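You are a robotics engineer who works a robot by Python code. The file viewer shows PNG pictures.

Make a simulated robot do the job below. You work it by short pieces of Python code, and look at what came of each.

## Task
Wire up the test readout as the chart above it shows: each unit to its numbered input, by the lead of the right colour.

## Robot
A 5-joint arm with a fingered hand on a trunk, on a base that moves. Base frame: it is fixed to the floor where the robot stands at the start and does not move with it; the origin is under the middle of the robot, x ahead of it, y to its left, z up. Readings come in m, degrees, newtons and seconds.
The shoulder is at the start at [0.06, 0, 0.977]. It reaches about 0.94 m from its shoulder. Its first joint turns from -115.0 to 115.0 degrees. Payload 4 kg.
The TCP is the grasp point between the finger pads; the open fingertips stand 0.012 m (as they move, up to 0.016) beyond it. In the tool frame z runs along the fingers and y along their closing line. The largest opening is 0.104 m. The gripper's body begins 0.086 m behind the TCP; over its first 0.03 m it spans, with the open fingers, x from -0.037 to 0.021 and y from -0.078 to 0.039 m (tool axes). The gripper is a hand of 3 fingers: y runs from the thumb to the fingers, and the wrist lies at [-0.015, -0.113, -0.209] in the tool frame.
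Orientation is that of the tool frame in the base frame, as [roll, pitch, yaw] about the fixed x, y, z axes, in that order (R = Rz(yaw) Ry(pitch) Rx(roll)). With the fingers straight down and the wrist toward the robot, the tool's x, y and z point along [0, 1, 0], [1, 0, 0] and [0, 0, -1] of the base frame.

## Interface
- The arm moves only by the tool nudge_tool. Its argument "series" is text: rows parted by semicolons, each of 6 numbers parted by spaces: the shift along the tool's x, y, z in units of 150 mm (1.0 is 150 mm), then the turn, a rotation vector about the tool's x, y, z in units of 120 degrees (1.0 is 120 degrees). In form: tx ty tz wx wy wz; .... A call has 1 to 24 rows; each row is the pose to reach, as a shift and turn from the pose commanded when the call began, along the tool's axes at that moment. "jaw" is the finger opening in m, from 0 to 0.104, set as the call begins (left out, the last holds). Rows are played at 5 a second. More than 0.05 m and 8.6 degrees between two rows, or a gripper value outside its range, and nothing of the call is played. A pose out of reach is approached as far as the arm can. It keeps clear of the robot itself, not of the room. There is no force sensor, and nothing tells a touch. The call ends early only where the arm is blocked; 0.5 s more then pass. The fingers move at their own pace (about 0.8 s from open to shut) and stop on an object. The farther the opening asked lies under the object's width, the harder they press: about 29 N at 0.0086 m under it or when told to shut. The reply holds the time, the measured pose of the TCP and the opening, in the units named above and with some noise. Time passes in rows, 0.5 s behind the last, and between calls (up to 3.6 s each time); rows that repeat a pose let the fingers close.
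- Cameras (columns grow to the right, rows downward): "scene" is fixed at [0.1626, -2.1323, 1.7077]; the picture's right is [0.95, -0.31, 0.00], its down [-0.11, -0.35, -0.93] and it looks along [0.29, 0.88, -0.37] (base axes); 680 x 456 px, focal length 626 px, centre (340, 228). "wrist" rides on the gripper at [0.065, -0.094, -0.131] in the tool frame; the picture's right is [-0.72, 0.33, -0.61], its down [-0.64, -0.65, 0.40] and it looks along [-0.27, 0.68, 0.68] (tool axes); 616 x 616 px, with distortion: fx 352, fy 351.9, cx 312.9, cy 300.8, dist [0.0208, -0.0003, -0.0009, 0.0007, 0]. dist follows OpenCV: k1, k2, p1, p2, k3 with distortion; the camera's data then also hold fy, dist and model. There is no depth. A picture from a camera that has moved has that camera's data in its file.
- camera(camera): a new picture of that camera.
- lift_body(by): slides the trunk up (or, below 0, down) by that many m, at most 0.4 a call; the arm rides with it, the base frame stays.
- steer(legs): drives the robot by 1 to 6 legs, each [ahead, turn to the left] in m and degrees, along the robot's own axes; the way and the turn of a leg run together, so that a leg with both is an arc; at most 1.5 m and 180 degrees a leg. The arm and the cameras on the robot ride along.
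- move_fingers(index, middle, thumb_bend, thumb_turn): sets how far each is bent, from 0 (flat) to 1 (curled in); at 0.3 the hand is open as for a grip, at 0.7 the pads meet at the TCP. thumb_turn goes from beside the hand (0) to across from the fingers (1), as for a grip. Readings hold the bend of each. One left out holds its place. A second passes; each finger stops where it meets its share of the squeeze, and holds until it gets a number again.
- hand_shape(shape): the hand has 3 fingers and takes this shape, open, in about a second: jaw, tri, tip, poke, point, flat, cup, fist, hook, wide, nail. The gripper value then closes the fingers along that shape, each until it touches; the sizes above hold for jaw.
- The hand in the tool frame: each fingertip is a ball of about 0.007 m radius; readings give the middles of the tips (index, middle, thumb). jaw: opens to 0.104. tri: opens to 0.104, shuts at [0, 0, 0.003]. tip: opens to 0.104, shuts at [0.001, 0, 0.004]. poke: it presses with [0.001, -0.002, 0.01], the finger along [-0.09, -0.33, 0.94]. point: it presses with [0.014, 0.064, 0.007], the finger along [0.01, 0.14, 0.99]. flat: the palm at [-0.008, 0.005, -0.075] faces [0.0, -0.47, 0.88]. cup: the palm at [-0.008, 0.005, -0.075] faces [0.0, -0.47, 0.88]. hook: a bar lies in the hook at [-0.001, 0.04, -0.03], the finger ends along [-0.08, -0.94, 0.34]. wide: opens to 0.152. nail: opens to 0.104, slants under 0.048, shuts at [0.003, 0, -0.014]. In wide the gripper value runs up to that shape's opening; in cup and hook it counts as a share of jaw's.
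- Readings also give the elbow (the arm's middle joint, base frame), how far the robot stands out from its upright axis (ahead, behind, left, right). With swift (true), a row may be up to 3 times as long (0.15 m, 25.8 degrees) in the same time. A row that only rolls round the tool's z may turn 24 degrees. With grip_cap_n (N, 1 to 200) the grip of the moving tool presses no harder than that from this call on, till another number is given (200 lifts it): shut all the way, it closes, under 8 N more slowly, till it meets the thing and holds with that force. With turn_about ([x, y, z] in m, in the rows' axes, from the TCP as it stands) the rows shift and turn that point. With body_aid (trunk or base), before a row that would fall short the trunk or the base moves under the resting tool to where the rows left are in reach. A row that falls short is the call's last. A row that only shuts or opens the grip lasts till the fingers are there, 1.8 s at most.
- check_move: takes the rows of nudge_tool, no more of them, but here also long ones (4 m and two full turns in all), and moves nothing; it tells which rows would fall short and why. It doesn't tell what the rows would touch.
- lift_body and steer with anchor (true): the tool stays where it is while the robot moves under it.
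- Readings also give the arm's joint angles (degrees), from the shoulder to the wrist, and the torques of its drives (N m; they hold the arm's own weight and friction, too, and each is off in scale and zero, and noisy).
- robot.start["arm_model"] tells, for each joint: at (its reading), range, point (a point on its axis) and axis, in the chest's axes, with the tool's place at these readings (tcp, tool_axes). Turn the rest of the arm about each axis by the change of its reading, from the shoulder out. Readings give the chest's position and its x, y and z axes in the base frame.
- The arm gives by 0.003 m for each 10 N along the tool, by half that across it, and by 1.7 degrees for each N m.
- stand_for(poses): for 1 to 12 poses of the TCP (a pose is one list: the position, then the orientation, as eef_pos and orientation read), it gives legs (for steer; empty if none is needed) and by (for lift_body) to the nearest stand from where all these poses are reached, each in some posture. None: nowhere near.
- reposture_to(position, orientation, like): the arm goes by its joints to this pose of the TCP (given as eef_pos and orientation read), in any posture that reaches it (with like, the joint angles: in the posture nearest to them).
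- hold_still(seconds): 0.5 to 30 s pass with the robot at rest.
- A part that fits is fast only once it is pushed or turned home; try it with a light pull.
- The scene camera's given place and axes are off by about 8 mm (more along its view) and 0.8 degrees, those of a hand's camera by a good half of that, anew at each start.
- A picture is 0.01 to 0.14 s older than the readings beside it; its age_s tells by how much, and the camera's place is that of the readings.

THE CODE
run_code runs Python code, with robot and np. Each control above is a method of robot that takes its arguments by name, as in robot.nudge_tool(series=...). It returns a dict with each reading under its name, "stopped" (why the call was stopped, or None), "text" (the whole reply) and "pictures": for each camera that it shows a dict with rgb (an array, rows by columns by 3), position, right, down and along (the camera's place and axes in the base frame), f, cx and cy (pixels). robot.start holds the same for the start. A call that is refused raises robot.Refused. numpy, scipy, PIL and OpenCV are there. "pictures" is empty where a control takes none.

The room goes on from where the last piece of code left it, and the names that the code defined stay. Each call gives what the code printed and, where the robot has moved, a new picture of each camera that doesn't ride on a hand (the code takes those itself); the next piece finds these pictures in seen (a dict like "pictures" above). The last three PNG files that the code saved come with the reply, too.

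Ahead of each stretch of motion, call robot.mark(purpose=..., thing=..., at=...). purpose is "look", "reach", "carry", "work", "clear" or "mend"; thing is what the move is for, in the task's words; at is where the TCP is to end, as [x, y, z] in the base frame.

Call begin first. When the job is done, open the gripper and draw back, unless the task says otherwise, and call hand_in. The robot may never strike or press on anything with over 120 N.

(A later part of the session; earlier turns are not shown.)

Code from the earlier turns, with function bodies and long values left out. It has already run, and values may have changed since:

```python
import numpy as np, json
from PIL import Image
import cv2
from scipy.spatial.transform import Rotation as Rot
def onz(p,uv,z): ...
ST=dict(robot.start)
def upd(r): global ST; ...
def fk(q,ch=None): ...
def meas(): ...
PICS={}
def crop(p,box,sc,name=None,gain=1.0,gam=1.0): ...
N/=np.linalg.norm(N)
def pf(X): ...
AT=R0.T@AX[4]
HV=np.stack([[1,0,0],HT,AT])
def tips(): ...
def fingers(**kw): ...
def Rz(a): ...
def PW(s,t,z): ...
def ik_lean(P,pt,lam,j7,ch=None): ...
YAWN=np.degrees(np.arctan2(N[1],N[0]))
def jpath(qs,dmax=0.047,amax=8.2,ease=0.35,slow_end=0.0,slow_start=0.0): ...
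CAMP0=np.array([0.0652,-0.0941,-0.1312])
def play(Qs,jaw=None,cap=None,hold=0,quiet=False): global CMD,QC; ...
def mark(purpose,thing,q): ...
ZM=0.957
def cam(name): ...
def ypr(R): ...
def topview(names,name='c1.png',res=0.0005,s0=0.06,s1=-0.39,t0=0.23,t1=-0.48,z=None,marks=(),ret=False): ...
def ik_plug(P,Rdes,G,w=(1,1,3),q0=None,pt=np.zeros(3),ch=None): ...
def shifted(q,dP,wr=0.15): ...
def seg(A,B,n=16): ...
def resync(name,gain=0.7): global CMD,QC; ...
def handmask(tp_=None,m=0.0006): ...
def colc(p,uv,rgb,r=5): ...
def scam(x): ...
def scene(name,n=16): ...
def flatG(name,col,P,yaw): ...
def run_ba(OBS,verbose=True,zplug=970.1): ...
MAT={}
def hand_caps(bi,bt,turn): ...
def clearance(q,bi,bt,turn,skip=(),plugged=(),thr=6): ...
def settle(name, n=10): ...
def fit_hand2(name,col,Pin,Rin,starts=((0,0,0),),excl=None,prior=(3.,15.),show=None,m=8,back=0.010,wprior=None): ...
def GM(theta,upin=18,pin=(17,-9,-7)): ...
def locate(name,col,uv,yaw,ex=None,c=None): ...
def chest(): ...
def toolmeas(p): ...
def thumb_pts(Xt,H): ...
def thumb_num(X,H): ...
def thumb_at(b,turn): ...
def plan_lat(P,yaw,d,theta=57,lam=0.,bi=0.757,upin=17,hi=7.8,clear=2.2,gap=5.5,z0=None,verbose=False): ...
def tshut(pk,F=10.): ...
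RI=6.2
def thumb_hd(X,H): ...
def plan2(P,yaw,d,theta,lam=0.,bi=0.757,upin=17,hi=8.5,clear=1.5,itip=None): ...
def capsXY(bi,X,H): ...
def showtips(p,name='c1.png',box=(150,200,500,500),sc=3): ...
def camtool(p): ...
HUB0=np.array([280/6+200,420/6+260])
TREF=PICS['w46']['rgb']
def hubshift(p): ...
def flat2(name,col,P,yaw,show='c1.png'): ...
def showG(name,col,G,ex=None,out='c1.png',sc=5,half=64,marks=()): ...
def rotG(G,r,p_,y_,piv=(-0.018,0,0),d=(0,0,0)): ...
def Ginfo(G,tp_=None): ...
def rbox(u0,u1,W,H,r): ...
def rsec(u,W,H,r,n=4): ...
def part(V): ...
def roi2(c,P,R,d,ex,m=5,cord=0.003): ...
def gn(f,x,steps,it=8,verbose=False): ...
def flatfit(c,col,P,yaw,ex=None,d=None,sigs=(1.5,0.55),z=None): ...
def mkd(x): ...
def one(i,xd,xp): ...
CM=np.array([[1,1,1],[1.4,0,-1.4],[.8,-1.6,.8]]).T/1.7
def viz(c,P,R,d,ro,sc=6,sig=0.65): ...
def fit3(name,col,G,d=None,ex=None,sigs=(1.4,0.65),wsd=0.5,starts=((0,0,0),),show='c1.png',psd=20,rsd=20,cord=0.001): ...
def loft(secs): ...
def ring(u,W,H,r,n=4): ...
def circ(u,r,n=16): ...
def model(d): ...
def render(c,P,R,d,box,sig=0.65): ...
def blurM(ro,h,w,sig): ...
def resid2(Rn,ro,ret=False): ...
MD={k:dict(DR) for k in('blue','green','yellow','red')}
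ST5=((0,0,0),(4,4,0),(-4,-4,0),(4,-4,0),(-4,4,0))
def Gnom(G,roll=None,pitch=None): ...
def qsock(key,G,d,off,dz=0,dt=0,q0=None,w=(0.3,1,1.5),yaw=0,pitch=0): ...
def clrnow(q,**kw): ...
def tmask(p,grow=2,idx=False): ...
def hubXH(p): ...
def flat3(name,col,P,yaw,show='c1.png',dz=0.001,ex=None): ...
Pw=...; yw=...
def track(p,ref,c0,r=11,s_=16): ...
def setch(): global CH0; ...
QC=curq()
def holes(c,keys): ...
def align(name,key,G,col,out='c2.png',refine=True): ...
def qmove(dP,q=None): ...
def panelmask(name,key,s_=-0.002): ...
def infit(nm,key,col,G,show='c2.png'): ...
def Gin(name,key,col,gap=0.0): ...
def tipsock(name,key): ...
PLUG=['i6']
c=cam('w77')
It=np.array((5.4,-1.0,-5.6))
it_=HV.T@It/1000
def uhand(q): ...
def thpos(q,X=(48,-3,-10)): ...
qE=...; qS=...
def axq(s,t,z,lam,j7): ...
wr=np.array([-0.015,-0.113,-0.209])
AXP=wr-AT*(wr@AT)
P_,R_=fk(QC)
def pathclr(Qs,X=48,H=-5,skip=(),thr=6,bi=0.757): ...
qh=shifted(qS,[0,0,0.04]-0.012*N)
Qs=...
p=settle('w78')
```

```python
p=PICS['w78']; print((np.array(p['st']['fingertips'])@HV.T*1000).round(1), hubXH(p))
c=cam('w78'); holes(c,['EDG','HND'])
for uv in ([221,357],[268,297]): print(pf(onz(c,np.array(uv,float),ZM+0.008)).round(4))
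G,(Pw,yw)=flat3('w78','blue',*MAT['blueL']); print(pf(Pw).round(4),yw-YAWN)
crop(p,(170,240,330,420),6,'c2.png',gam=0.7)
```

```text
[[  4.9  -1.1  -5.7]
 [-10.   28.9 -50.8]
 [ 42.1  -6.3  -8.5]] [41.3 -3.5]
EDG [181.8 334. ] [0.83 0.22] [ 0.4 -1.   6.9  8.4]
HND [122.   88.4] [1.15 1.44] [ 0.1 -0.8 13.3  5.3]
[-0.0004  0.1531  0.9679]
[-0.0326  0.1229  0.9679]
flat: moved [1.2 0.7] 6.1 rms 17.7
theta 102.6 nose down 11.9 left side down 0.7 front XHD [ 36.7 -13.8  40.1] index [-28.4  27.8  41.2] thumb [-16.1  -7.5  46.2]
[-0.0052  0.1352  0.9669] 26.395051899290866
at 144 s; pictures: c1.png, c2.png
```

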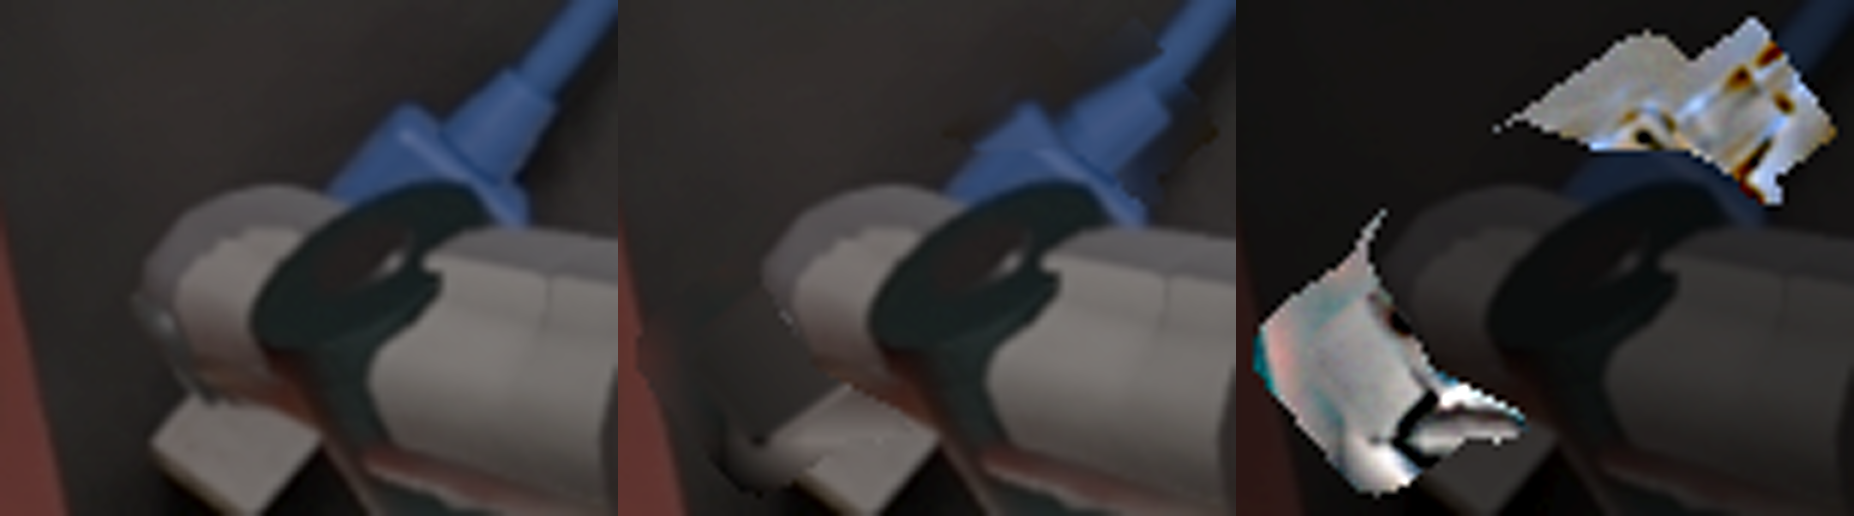

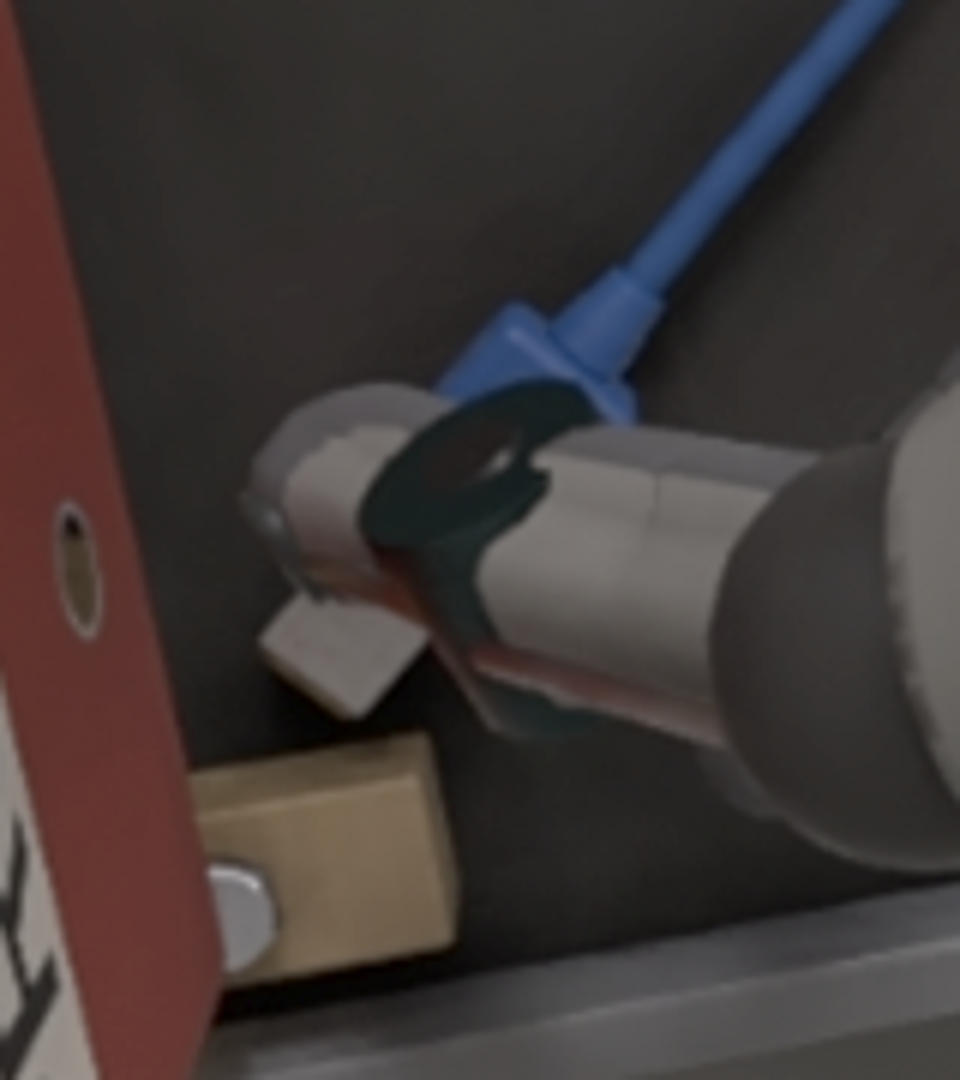

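```python
for uv in ([201,369],[241,362.5]): print('foot',pf(onz(c,np.array(uv,float),ZM)).round(4))
a=onz(c,np.array([221,353.2]),ZM+0.0095); b=onz(c,np.array([265,298.5]),ZM+0.008); print(pf(a).round(4),pf(b).round(4),np.linalg.norm(a-b))
y_=np.degrees(np.arctan2(*(a-b)[[1,0]])); P_=a-(a-b)/np.linalg.norm(a-b)*0.0128
def emask(p,polys=()):
    M=tmask(p,3)
    for q in polys: cv2.fillPoly(M,[np.array(q,np.int32)],1)
    return M
G,(Pw,yw)=flat3('w78','blue',P_,y_,ex=emask(p,[[(195,366),(244,360),(250,400),(195,400)],[(150,250),(185,250),(205,380),(150,380)]])); print(pf(Pw).round(4),yw-YAWN)
topview(['w78'],'c2.png',res=0.00025,s0=0.04,s1=-0.2,t0=0.22,t1=-0.02)
```

```text
foot [0.0139 0.1611 0.9599]
foot [-0.0097  0.1616  0.9599]
[-0.0012  0.1503  0.9694] [-0.0308  0.1235  0.9679] 0.03999098220266672
flat: moved [1. 0.] -1.5 rms 17.3
theta 88.1 nose down 11.7 left side down -2.2 front XHD [ 28.1 -14.6  39.9] index [-21.7  25.3  41.2] thumb [-18.4 -11.9  46.2]
[-0.01    0.1424  0.9669] 40.593740245639545
at 144 s; pictures: c1.png, c2.png
```

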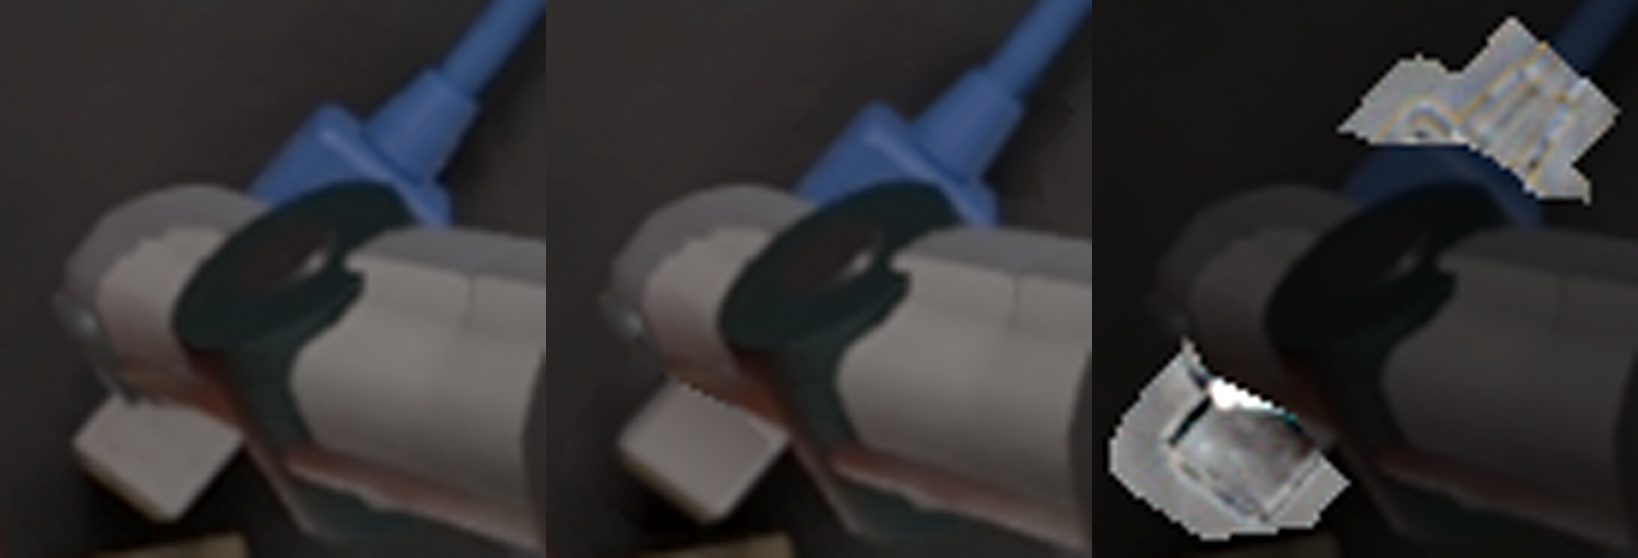

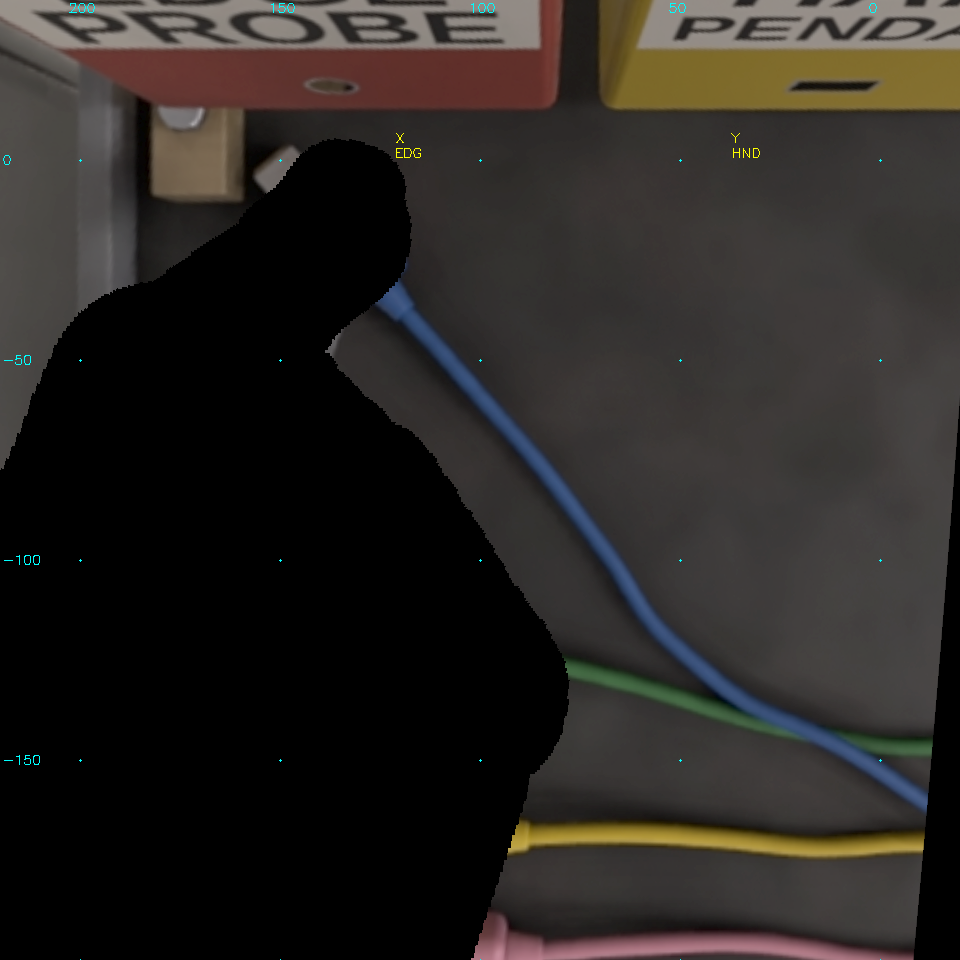

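```python
MAT['blueL']=(Pw.copy(),yw)
p=settle('w79'); print(hubXH(p), hubXH(PICS['w78']))
for lam in (2,4,6,8):
    pk=plan2(Pw,yw,MD['blue'],88,lam,upin=20,hi=9.2,clear=1.8,itip=It); q=pk['q']
    q,_=ik_lean(fk(q)[0]+fk(q)[1]@it_,it_,lam,170.6); u=HV@fk(q)[1].T@Rz(yw)[:,0]; a=Rz(yw).T@fk(q)[1]@AT
    print(lam,q.round(1),'th %.1f'%np.degrees(np.arctan2(-u[1],-u[0])),np.degrees(np.arcsin(a[:2])).round(1),clr(q,0.757,42,-5,skip=('blueL',),thr=8))
```

```text
[41.3 -3.5] [41.3 -3.5]
2 [-28.9  67.3  53.7  57.  170.6] th 87.7 [ 2.  -0.4] [(-5.5, 'cam', 'units'), (2.2, 'idx1', 'mat'), (2.2, 'th1', 'mat'), (3.0, 'idx2', 'mat'), (5.8, 'mid3', 'greenL'), (7.0, 'mid2', 'greenL'), (7.4, 'mid3', 'mat')]
4 [-28.9  65.8  57.1  53.1 170.6] th 87.7 [ 3.9 -0.8] [(-0.1, 'cam', 'units'), (2.2, 'idx1', 'mat'), (2.5, 'idx2', 'mat'), (2.5, 'th1', 'mat'), (4.9, 'mid3', 'greenL'), (6.0, 'mid3', 'mat'), (6.5, 'mid2', 'greenL'), (6.8, 'mid2', 'mat'), (7.8, 'idx3', 'mat'), (7.8, 'mid3', 'greenL.nose')]
6 [-28.9  64.4  60.3  49.3 170.6] th 87.7 [ 5.9 -1.2] [(1.9, 'idx2', 'mat'), (2.3, 'idx1', 'mat'), (2.9, 'th1', 'mat'), (3.6, 'mid3', 'greenL'), (4.5, 'mid3', 'mat'), (5.2, 'cam', 'units'), (5.3, 'mid2', 'mat'), (6.0, 'mid2', 'greenL'), (6.4, 'idx3', 'mat'), (7.0, 'mid3', 'greenL.nose')]
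8 [-28.9  63.1  63.3  45.6 170.6] th 87.6 [ 7.8 -1.6] [(1.4, 'idx2', 'mat'), (2.3, 'idx1', 'mat'), (2.5, 'mid3', 'greenL'), (3.1, 'mid3', 'mat'), (3.2, 'th1', 'mat'), (3.9, 'mid2', 'mat'), (5.0, 'idx3', 'mat'), (5.8, 'mid2', 'greenL'), (6.3, 'mid3', 'greenL.nose')]
at 144 s; pictures: none, as the robot has not moved
```

```python
def straddle(Pw,yw,col,lam,j7,u=-20,clear=2.2,hi=9.2):
    d=MD[col]; tgt=np.array([Pw[0],Pw[1],ZM])+Rz(yw)@np.array([u,d['W']*500+RI+clear,hi])/1000
    return ik_lean(tgt,it_,lam,j7)[0]
resync('w79')
qg=straddle(Pw,yw,'blue',7,170.6)
Qs=jpath([QC,shifted(qg,[0,0,0.018]),qg],slow_end=0.006)
print(len(Qs),pathclr(Qs,42,-5,skip=('blueL',)))
mark('reach','blue lead, free plug',qg)
r=play(Qs)
p=settle('w80'); print(hubXH(p)); G,(Pw2,yw2)=flat3('w80','blue',Pw,yw); crop(p,(130,220,400,450),4,'c2.png',gam=0.7); print(ST['joint torques'] if 'joint torques' in ST else list(ST))
```

```text
4 [(1.6, 'idx2', 'mat', 3), (2.3, 'idx1', 'mat', 3), (2.8, 'mid3', 'greenL', 3), (3.1, 'th1', 'mat', 3), (3.8, 'mid3', 'mat', 3), (4.3, 'th1', 'units', 0), (4.6, 'mid2', 'mat', 3), (5.1, 'mid2', 'greenL', 2), (5.7, 'idx3', 'mat', 3)]
t 145.3 rows 4 stopped None | err mm [-0.4 -0.7  0.7] deg [-0.02  0.06  0.15] | q [-28.9  63.5  62.1  47.5 170.5] gap 0.0314
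settled after 3
Traceback (most recent call last):
  File "code136", line 10, in <module>
    p=settle('w80'); print(hubXH(p)); G,(Pw2,yw2)=flat3('w80','blue',Pw,yw); crop(p,(130,220,400,450),4,'c2.png',gam=0.7); print(ST['joint torques'] if 'joint torques' in ST else list(ST))
                           ~~~~~^^^
  File "code91", line 3, in hubXH
    d,sc_=hubshift(p); x,h=np.linalg.solve([[-1.55,1.0],[-.8,-2.3]],d); return np.array([39.2+x,-8.6+h]).round(1)
          ~~~~~~~~^^^
  File "code78", line 13, in hubshift
    return np.array([i-25+sub(*m[j,i-1:i+2]),j-30+sub(*m[j-1:j+2,i])]),m.max()
                                                  ~~~^^^^^^^^^^^^^^^
TypeError: hubshift.<locals>.<lambda>() missing 3 required positional arguments: 'a', 'b', and 'c'
at 145 s; pictures: scene
```

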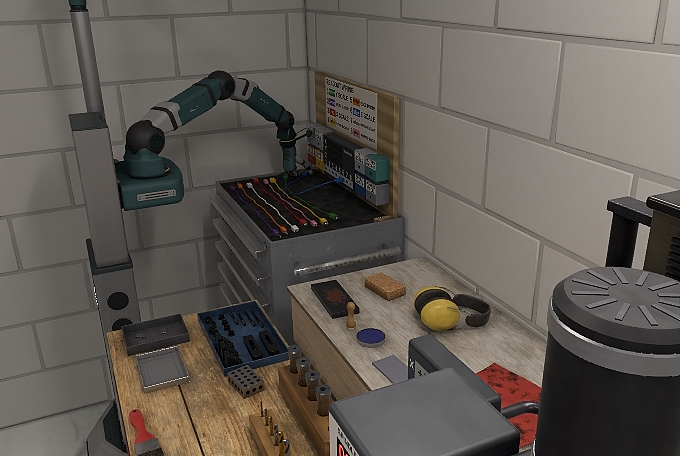

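```python
def hubshift(p):
    x,y=int(HUB0[0]),int(HUB0[1]); f=lambda a:cv2.GaussianBlur(a.astype(np.float32),(0,0),0.8)
    def gr(a):
        a=f(a); g_=(a[...,1]-a[...,0])/(a.mean(2)+12); return np.dstack([g_*4,np.log(a.mean(2)+10)*0.5]).astype(np.float32)
    T_=gr(TREF)[y-14:y+15,x-16:x+20]; S=gr(p['rgb'])[y-14-50:y+15+70,x-16-45:x+20+45]
    m=cv2.matchTemplate(S,T_,cv2.TM_CCOEFF_NORMED); j,i=np.unravel_index(m[1:-1,1:-1].argmax(),(m.shape[0]-2,m.shape[1]-2)); j+=1; i+=1
    sub=lambda a,b,c:np.clip(0.5*(a-c)/(a-2*b+c),-.5,.5)
    return np.array([i-45+sub(*m[j,i-1:i+2]),j-50+sub(*m[j-1:j+2,i])]),m.max()
p=PICS['w80']; print(hubXH(p),ST['bend'],(tips()@HV.T*1000).round(1)); G,(Pw2,yw2)=flat3('w80','blue',Pw,yw); crop(p,(130,220,400,450),4,'c2.png',gam=0.7); print(list(ST))
```

```text
[49.8  0.8] [0.75, 1.0, 0.75, 0.67] [[  4.1  -0.9  -5.7]
 [-10.   28.9 -50.8]
 [ 51.2  -2.2 -10.3]]
flat: moved [-0.6  0.5] 0.2 rms 12.0
theta 87.6 nose down 6.8 left side down -1.4 front XHD [ 21.1 -21.2  -0.4] index [-20.1  17.9   2.5] thumb [-21.3 -29.    8.1]
['stopped', 'text', 'time_s', 'eef_pos', 'orientation', 'finger_gap', 'shape', 'bend', 'fingertips', 'joint angles', 'joint torques', 'elbow', "joints allow a turn about the tool's z of", 'trunk travel left (down, up)', 'robot x, y, heading', 'stands out', 'chest position', 'chest axes', 'pictures']
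at 145 s; pictures: c1.png, c2.png
```

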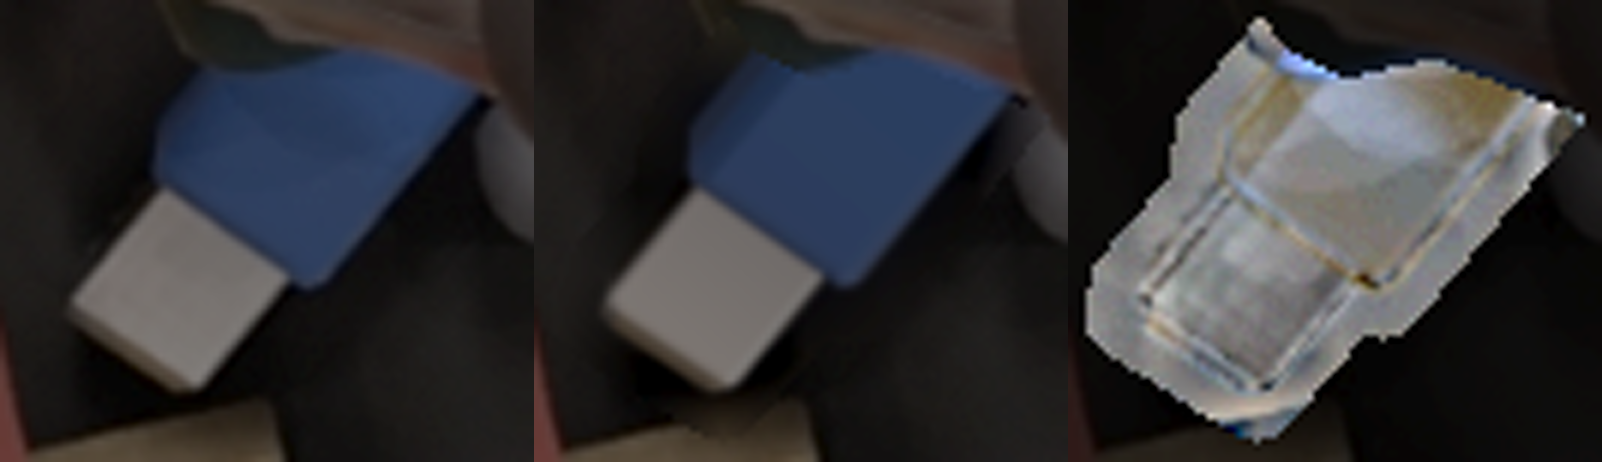

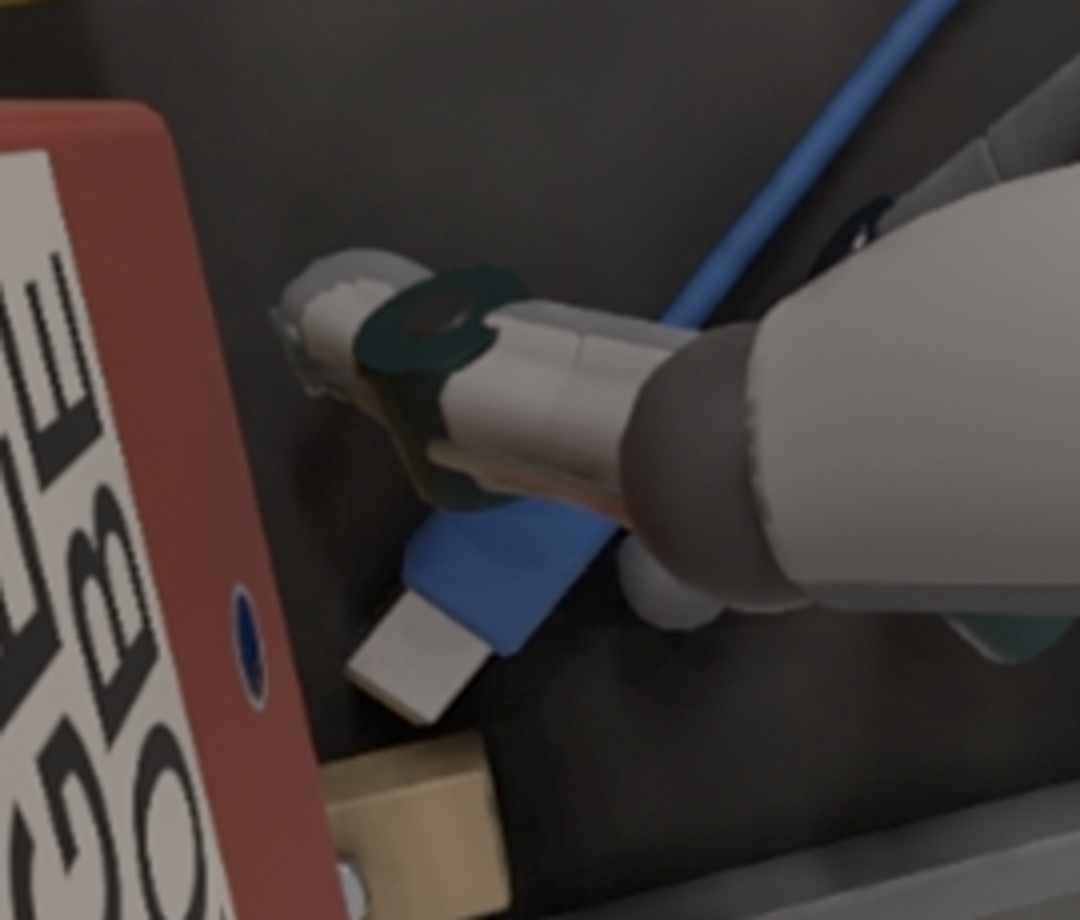

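```python
r=fingers(thumb_turn=0.79); r=upd(robot.hold_still(seconds=1.0)); print(ST['bend'],(tips()@HV.T*1000).round(1))
p=settle('w81'); print(hubXH(p)); G1=fit3('w81','blue',rotG(G,0,0,0,d=(0,2.2,0)),starts=ST5); crop(p,(130,220,400,450),4,'c2.png',gam=0.7)
```

```text
bend [0.75, 1.0, 0.65, 0.8] stopped None gap 0.014 
 tips tool [[5.1, -4.4, -2.8], [-10.0, -7.5, -57.9], [34.0, -8.9, -2.4]] 
 XHD [[5.1, -1.8, -4.9], [-10.0, 28.9, -50.8], [34.0, -5.7, -7.3]]
[0.75, 1.0, 0.64, 0.8] [[  5.1  -1.8  -4.9]
 [-10.   28.9 -50.8]
 [ 34.6  -4.6  -6.4]]
settled after 3
[33.9 -6.9]
fit3 [-0.5  0.8 -0.1  2.9  1.4  3.4] sd [0.1 0.1 0.3 0.6 0.5 0.2] rms 12.71 [(np.float64(12.71), [3.3, 1.5, 3.4]), (np.float64(12.71), [3.2, 1.3, 3.4]), (np.float64(12.71), [2.9, 1.3, 3.4]), (np.float64(12.71), [3.0, 1.4, 3.4])]
theta 84.1 nose down 8.0 left side down -4.6 front XHD [ 17.1 -20.5  -0. ] index [-17.8  14.    1.3] thumb [-18.3 -15.4   5.1]
at 148 s; pictures: scene, c1.png, c2.png
```

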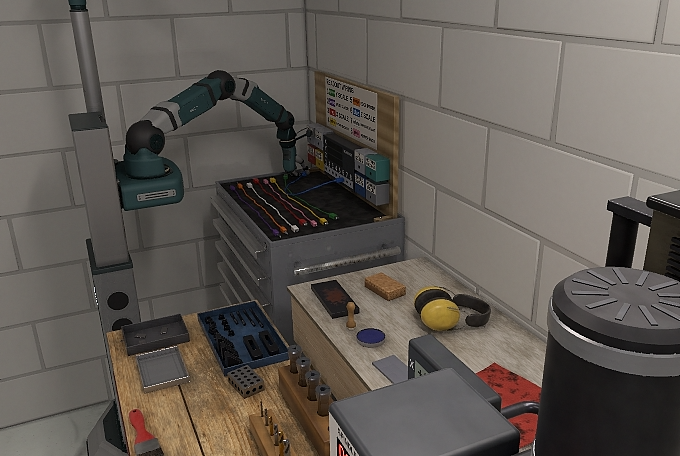

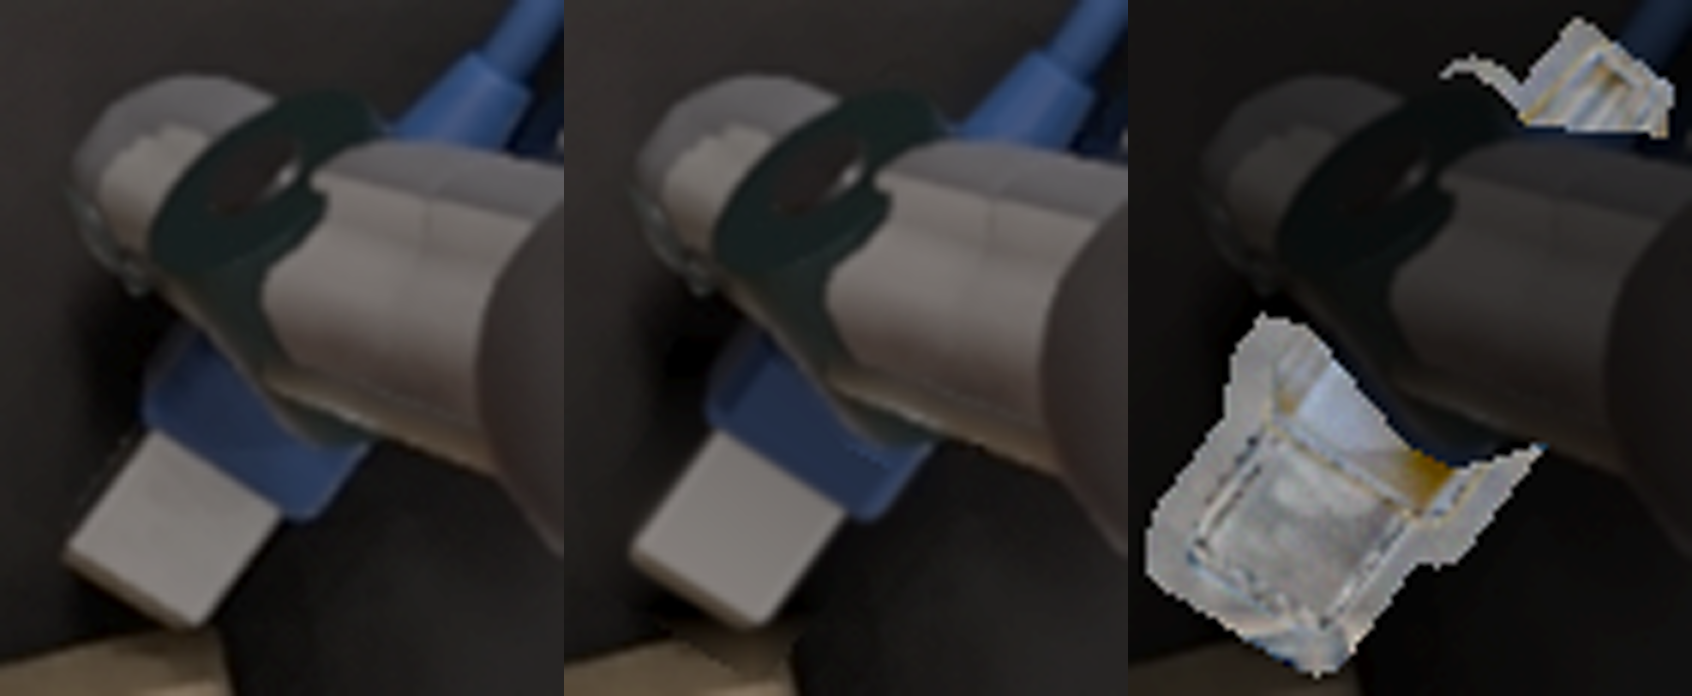

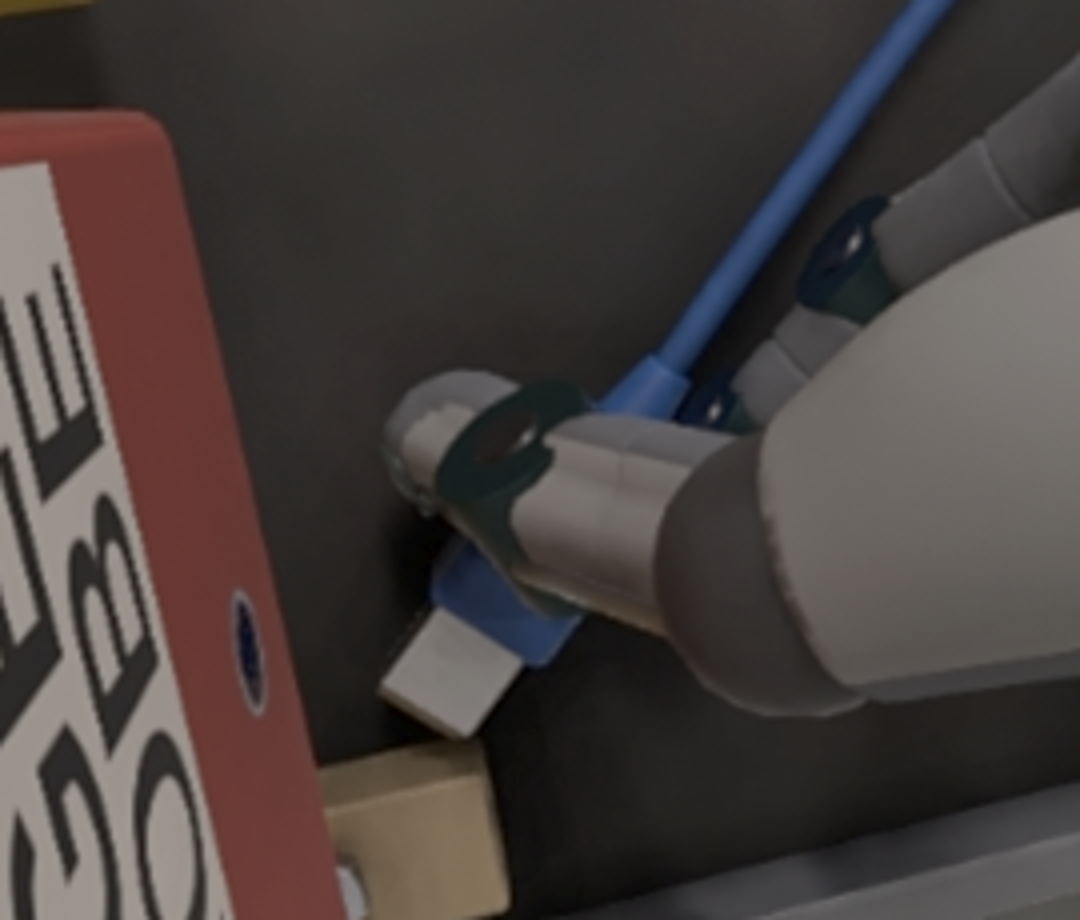

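```python
G2=Gnom(G1,roll=-2.5,pitch=6.8); Ginfo(G2)
qz,e=qsock('Z',G2,MD['blue'],0.014,q0=np.array([12,40,80,53,170.])); print(qz.round(1),e)
def qplug(s,t,z,yaw,G,q0,pitch=0,w=(0.3,0.5,1.5)): 
    return ik_plug(PW(s,t,z),Rz(YAWN+yaw)@Rot.from_euler('y',pitch,degrees=True).as_matrix(),G,w=w,q0=q0)
def plugat(q,G): P_,R_=fk(q); return pf(P_+R_@G[0]).round(4),ypr(Rz(YAWN).T@R_@G[1])
print(plugat(QC,G2))
qa,e=qplug(-0.018,0.136,0.979,44,G2,QC); print(qa.round(1),e)
qb,e=qplug(-0.045,0.105,1.03,42,G2,qa); print(qb.round(1),e)
qc,e=qplug(-0.055,-0.02,1.095,30,G2,qb); print(qc.round(1),e)
qd,e=qplug(-0.05,-0.22,1.112,11,G2,qc); print(qd.round(1),e)
Qs=jpath([QC,qa,qb,qc,qd,qz],dmax=0.03,slow_start=0.005,slow_end=0.008); print(len(Qs),pathclr(Qs,34,-6,skip=('blueL',),thr=10))
```

```text
theta 84.2 nose down 6.8 left side down -2.5 front XHD [ 17.1 -20.5  -0.4] index [-17.8  14.    1.8] thumb [-18.2 -15.6   4.5]
[ 10.5  37.3  85.8  49.8 170.8] [0.7 0.  4.5]
(array([-0.0129,  0.145 ,  0.9665]), array([44. ,  0. ,  0.7]))
[-28.4  60.7  65.8  46.5 170.1] [ 0.6 -0.1  0. ]
[-27.3  49.3  78.7  44.9 170.8] [ 0.7 -0.1  0.2]
[-17.3  35.4  92.   45.7 170.8] [0.7 0.1 2.2]
[  1.4  31.6  95.3  46.2 170.8] [0.7 0.1 2.6]
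20 [(3.9, 'th1', 'mat', 0), (4.2, 'idx2', 'mat', 0), (4.2, 'mid3', 'greenL', 0), (4.8, 'idx1', 'mat', 0), (6.0, 'mid2', 'greenL', 0), (6.3, 'mid3', 'mat', 0), (7.1, 'mid2', 'mat', 0), (7.8, 'mid3', 'greenL.nose', 0), (8.3, 'idx3', 'mat', 0), (8.6, 'mid2', 'greenL.nose', 0), (9.2, 'cam', 'units', 0)]
at 148 s; pictures: none, as the robot has not moved
```

```python
mark('carry','blue lead to Z SCALE',qz)
r=play(Qs)
p=settle('w82'); print(hubXH(p)); holes(cam('w82'),['Z','ROT','SPD']); G3=fit3('w82','blue',G1,starts=ST5); e=align('w82','Z',G3,'blue')
crop(p,(0,0,616,616),1.5,'c3.png',gam=0.7)
```

```text
t 151.9 rows 20 stopped None | err mm [-1.  -1.4  0.9] deg [0.   0.02 0.  ] | q [ 10.6  37.1  86.1  49.8 170.7] gap 0.012
settled after 3
[30.5 -8.1]
Z [214.2 421.7] [1.26 0.76] [ 0.7 -0.1 12.9  8.7]
ROT [ 47.4 310.8] [1.12 0.64] [ 0.4 -0.1 12.7  8.5]
SPD [223.3 365.3] [0.53 0.46] [0.5 0.1 6.3 8.4]
fit3 [-0.9  2.6 -0.3  9.2 -3.3  0.3] sd [0.1 0.1 0.3 0.9 0.8 0.2] rms 15.80 [(np.float64(15.83), [6.0, 1.7, 0.6]), (np.float64(15.84), [4.8, 1.9, 0.4]), (np.float64(15.86), [5.3, 8.0, 1.7]), (np.float64(15.87), [5.5, 8.2, 1.7])]
theta 84.1 nose down 4.7 left side down -13.8 front XHD [ 14.6 -19.4  -1. ] index [-18.   13.2   2.9] thumb [-16.8 -13.3   6.6]
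tip - socket (s,t,z) mm [-16.2   2.3   1.6] plug ypr [ 4.6 -2.1 12. ]
at 152 s; pictures: scene, c1.png, c2.png, c3.png
```

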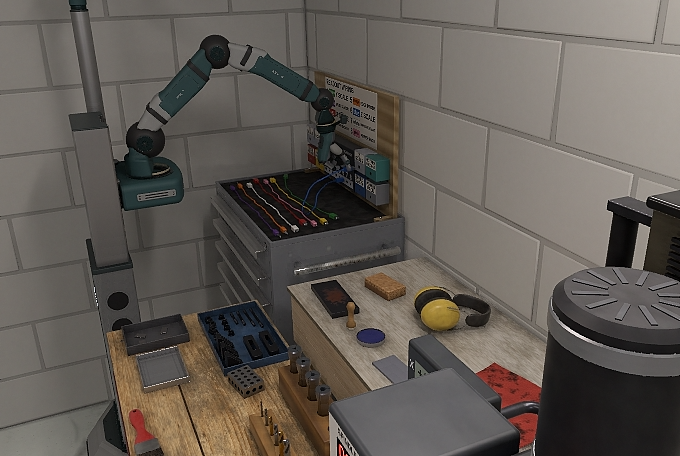

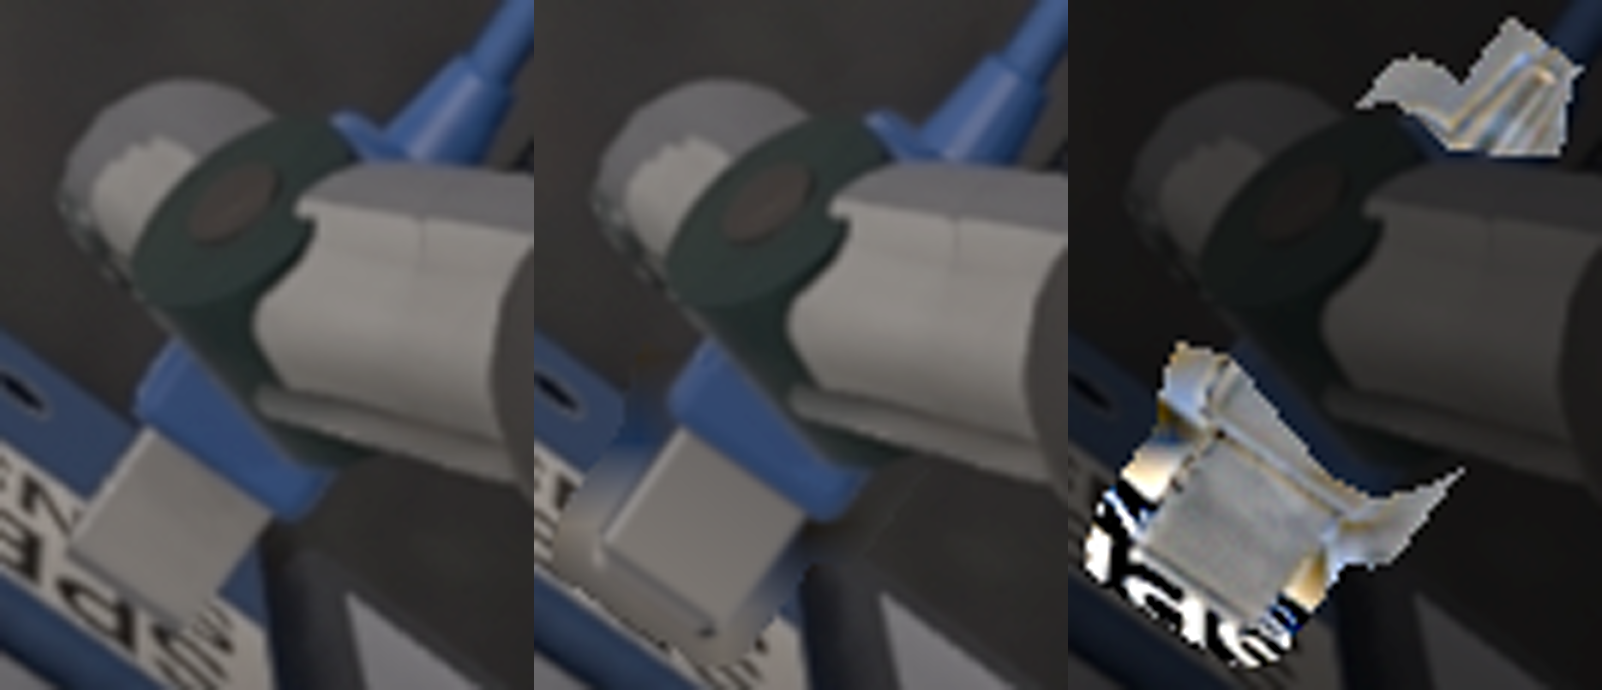

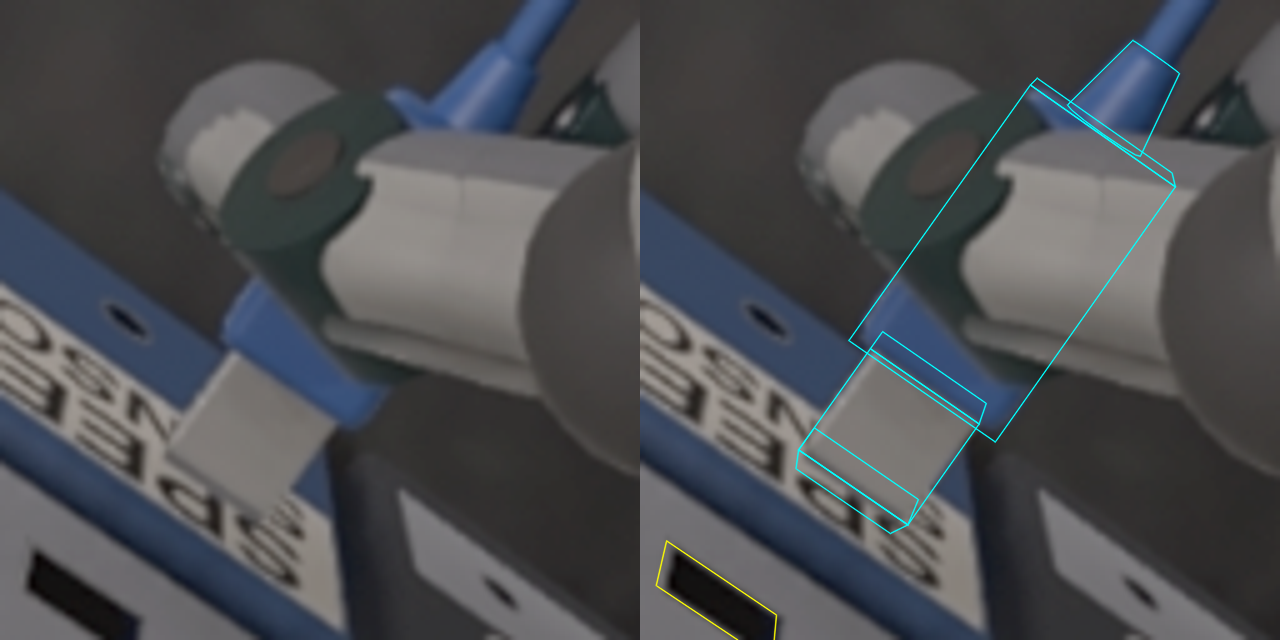

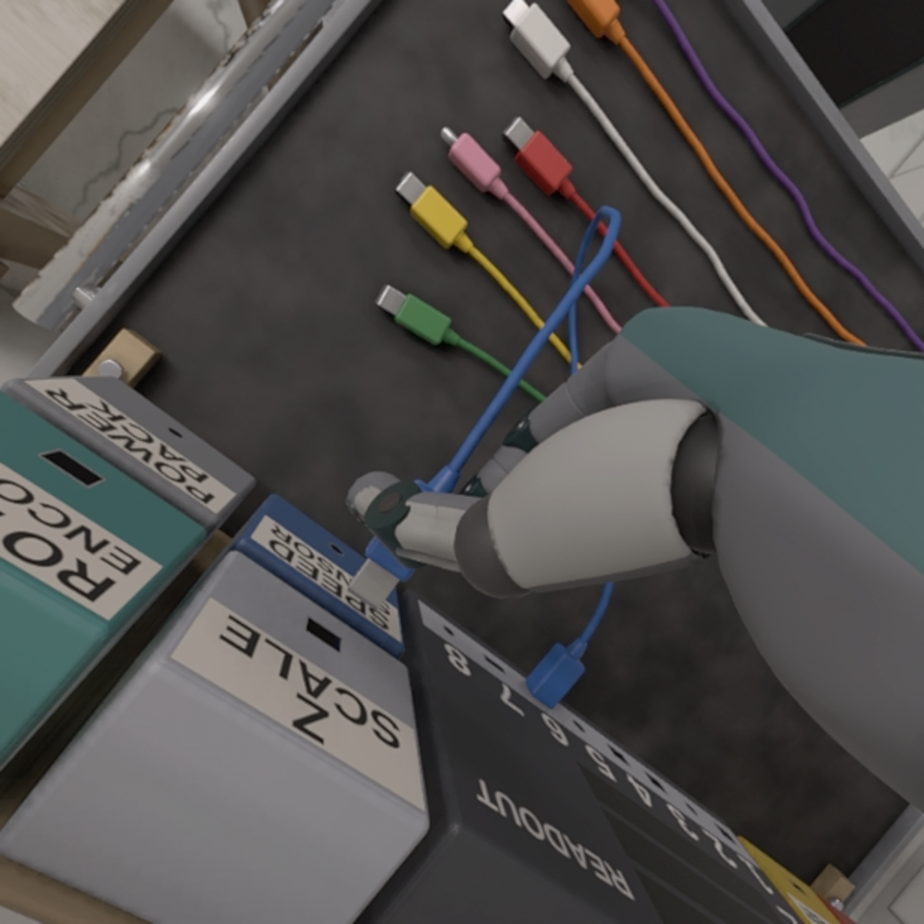

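```python
print(CM)
ims=[np.array(crop(PICS[n],(205,295,315,415),8,gam=0.65)) for n in ('w81','w82')]; Image.fromarray(np.hstack(ims)).save('c1.png')
print(ST['bend'],(tips()@HV.T*1000).round(1),ST['joint torques'])
```

```text
[[ 0.5882  0.8235  0.4706]
 [ 0.5882  0.     -0.9412]
 [ 0.5882 -0.8235  0.4706]]
[0.76, 1.0, 0.73, 0.85] [[  4.3  -0.8  -8.5]
 [-10.   28.9 -50.8]
 [ 30.7  -4.5  -5.7]] [1.38, -21.24, -1.19, -7.23, -0.09, -0.51, -0.15]
at 152 s; pictures: c1.png
```

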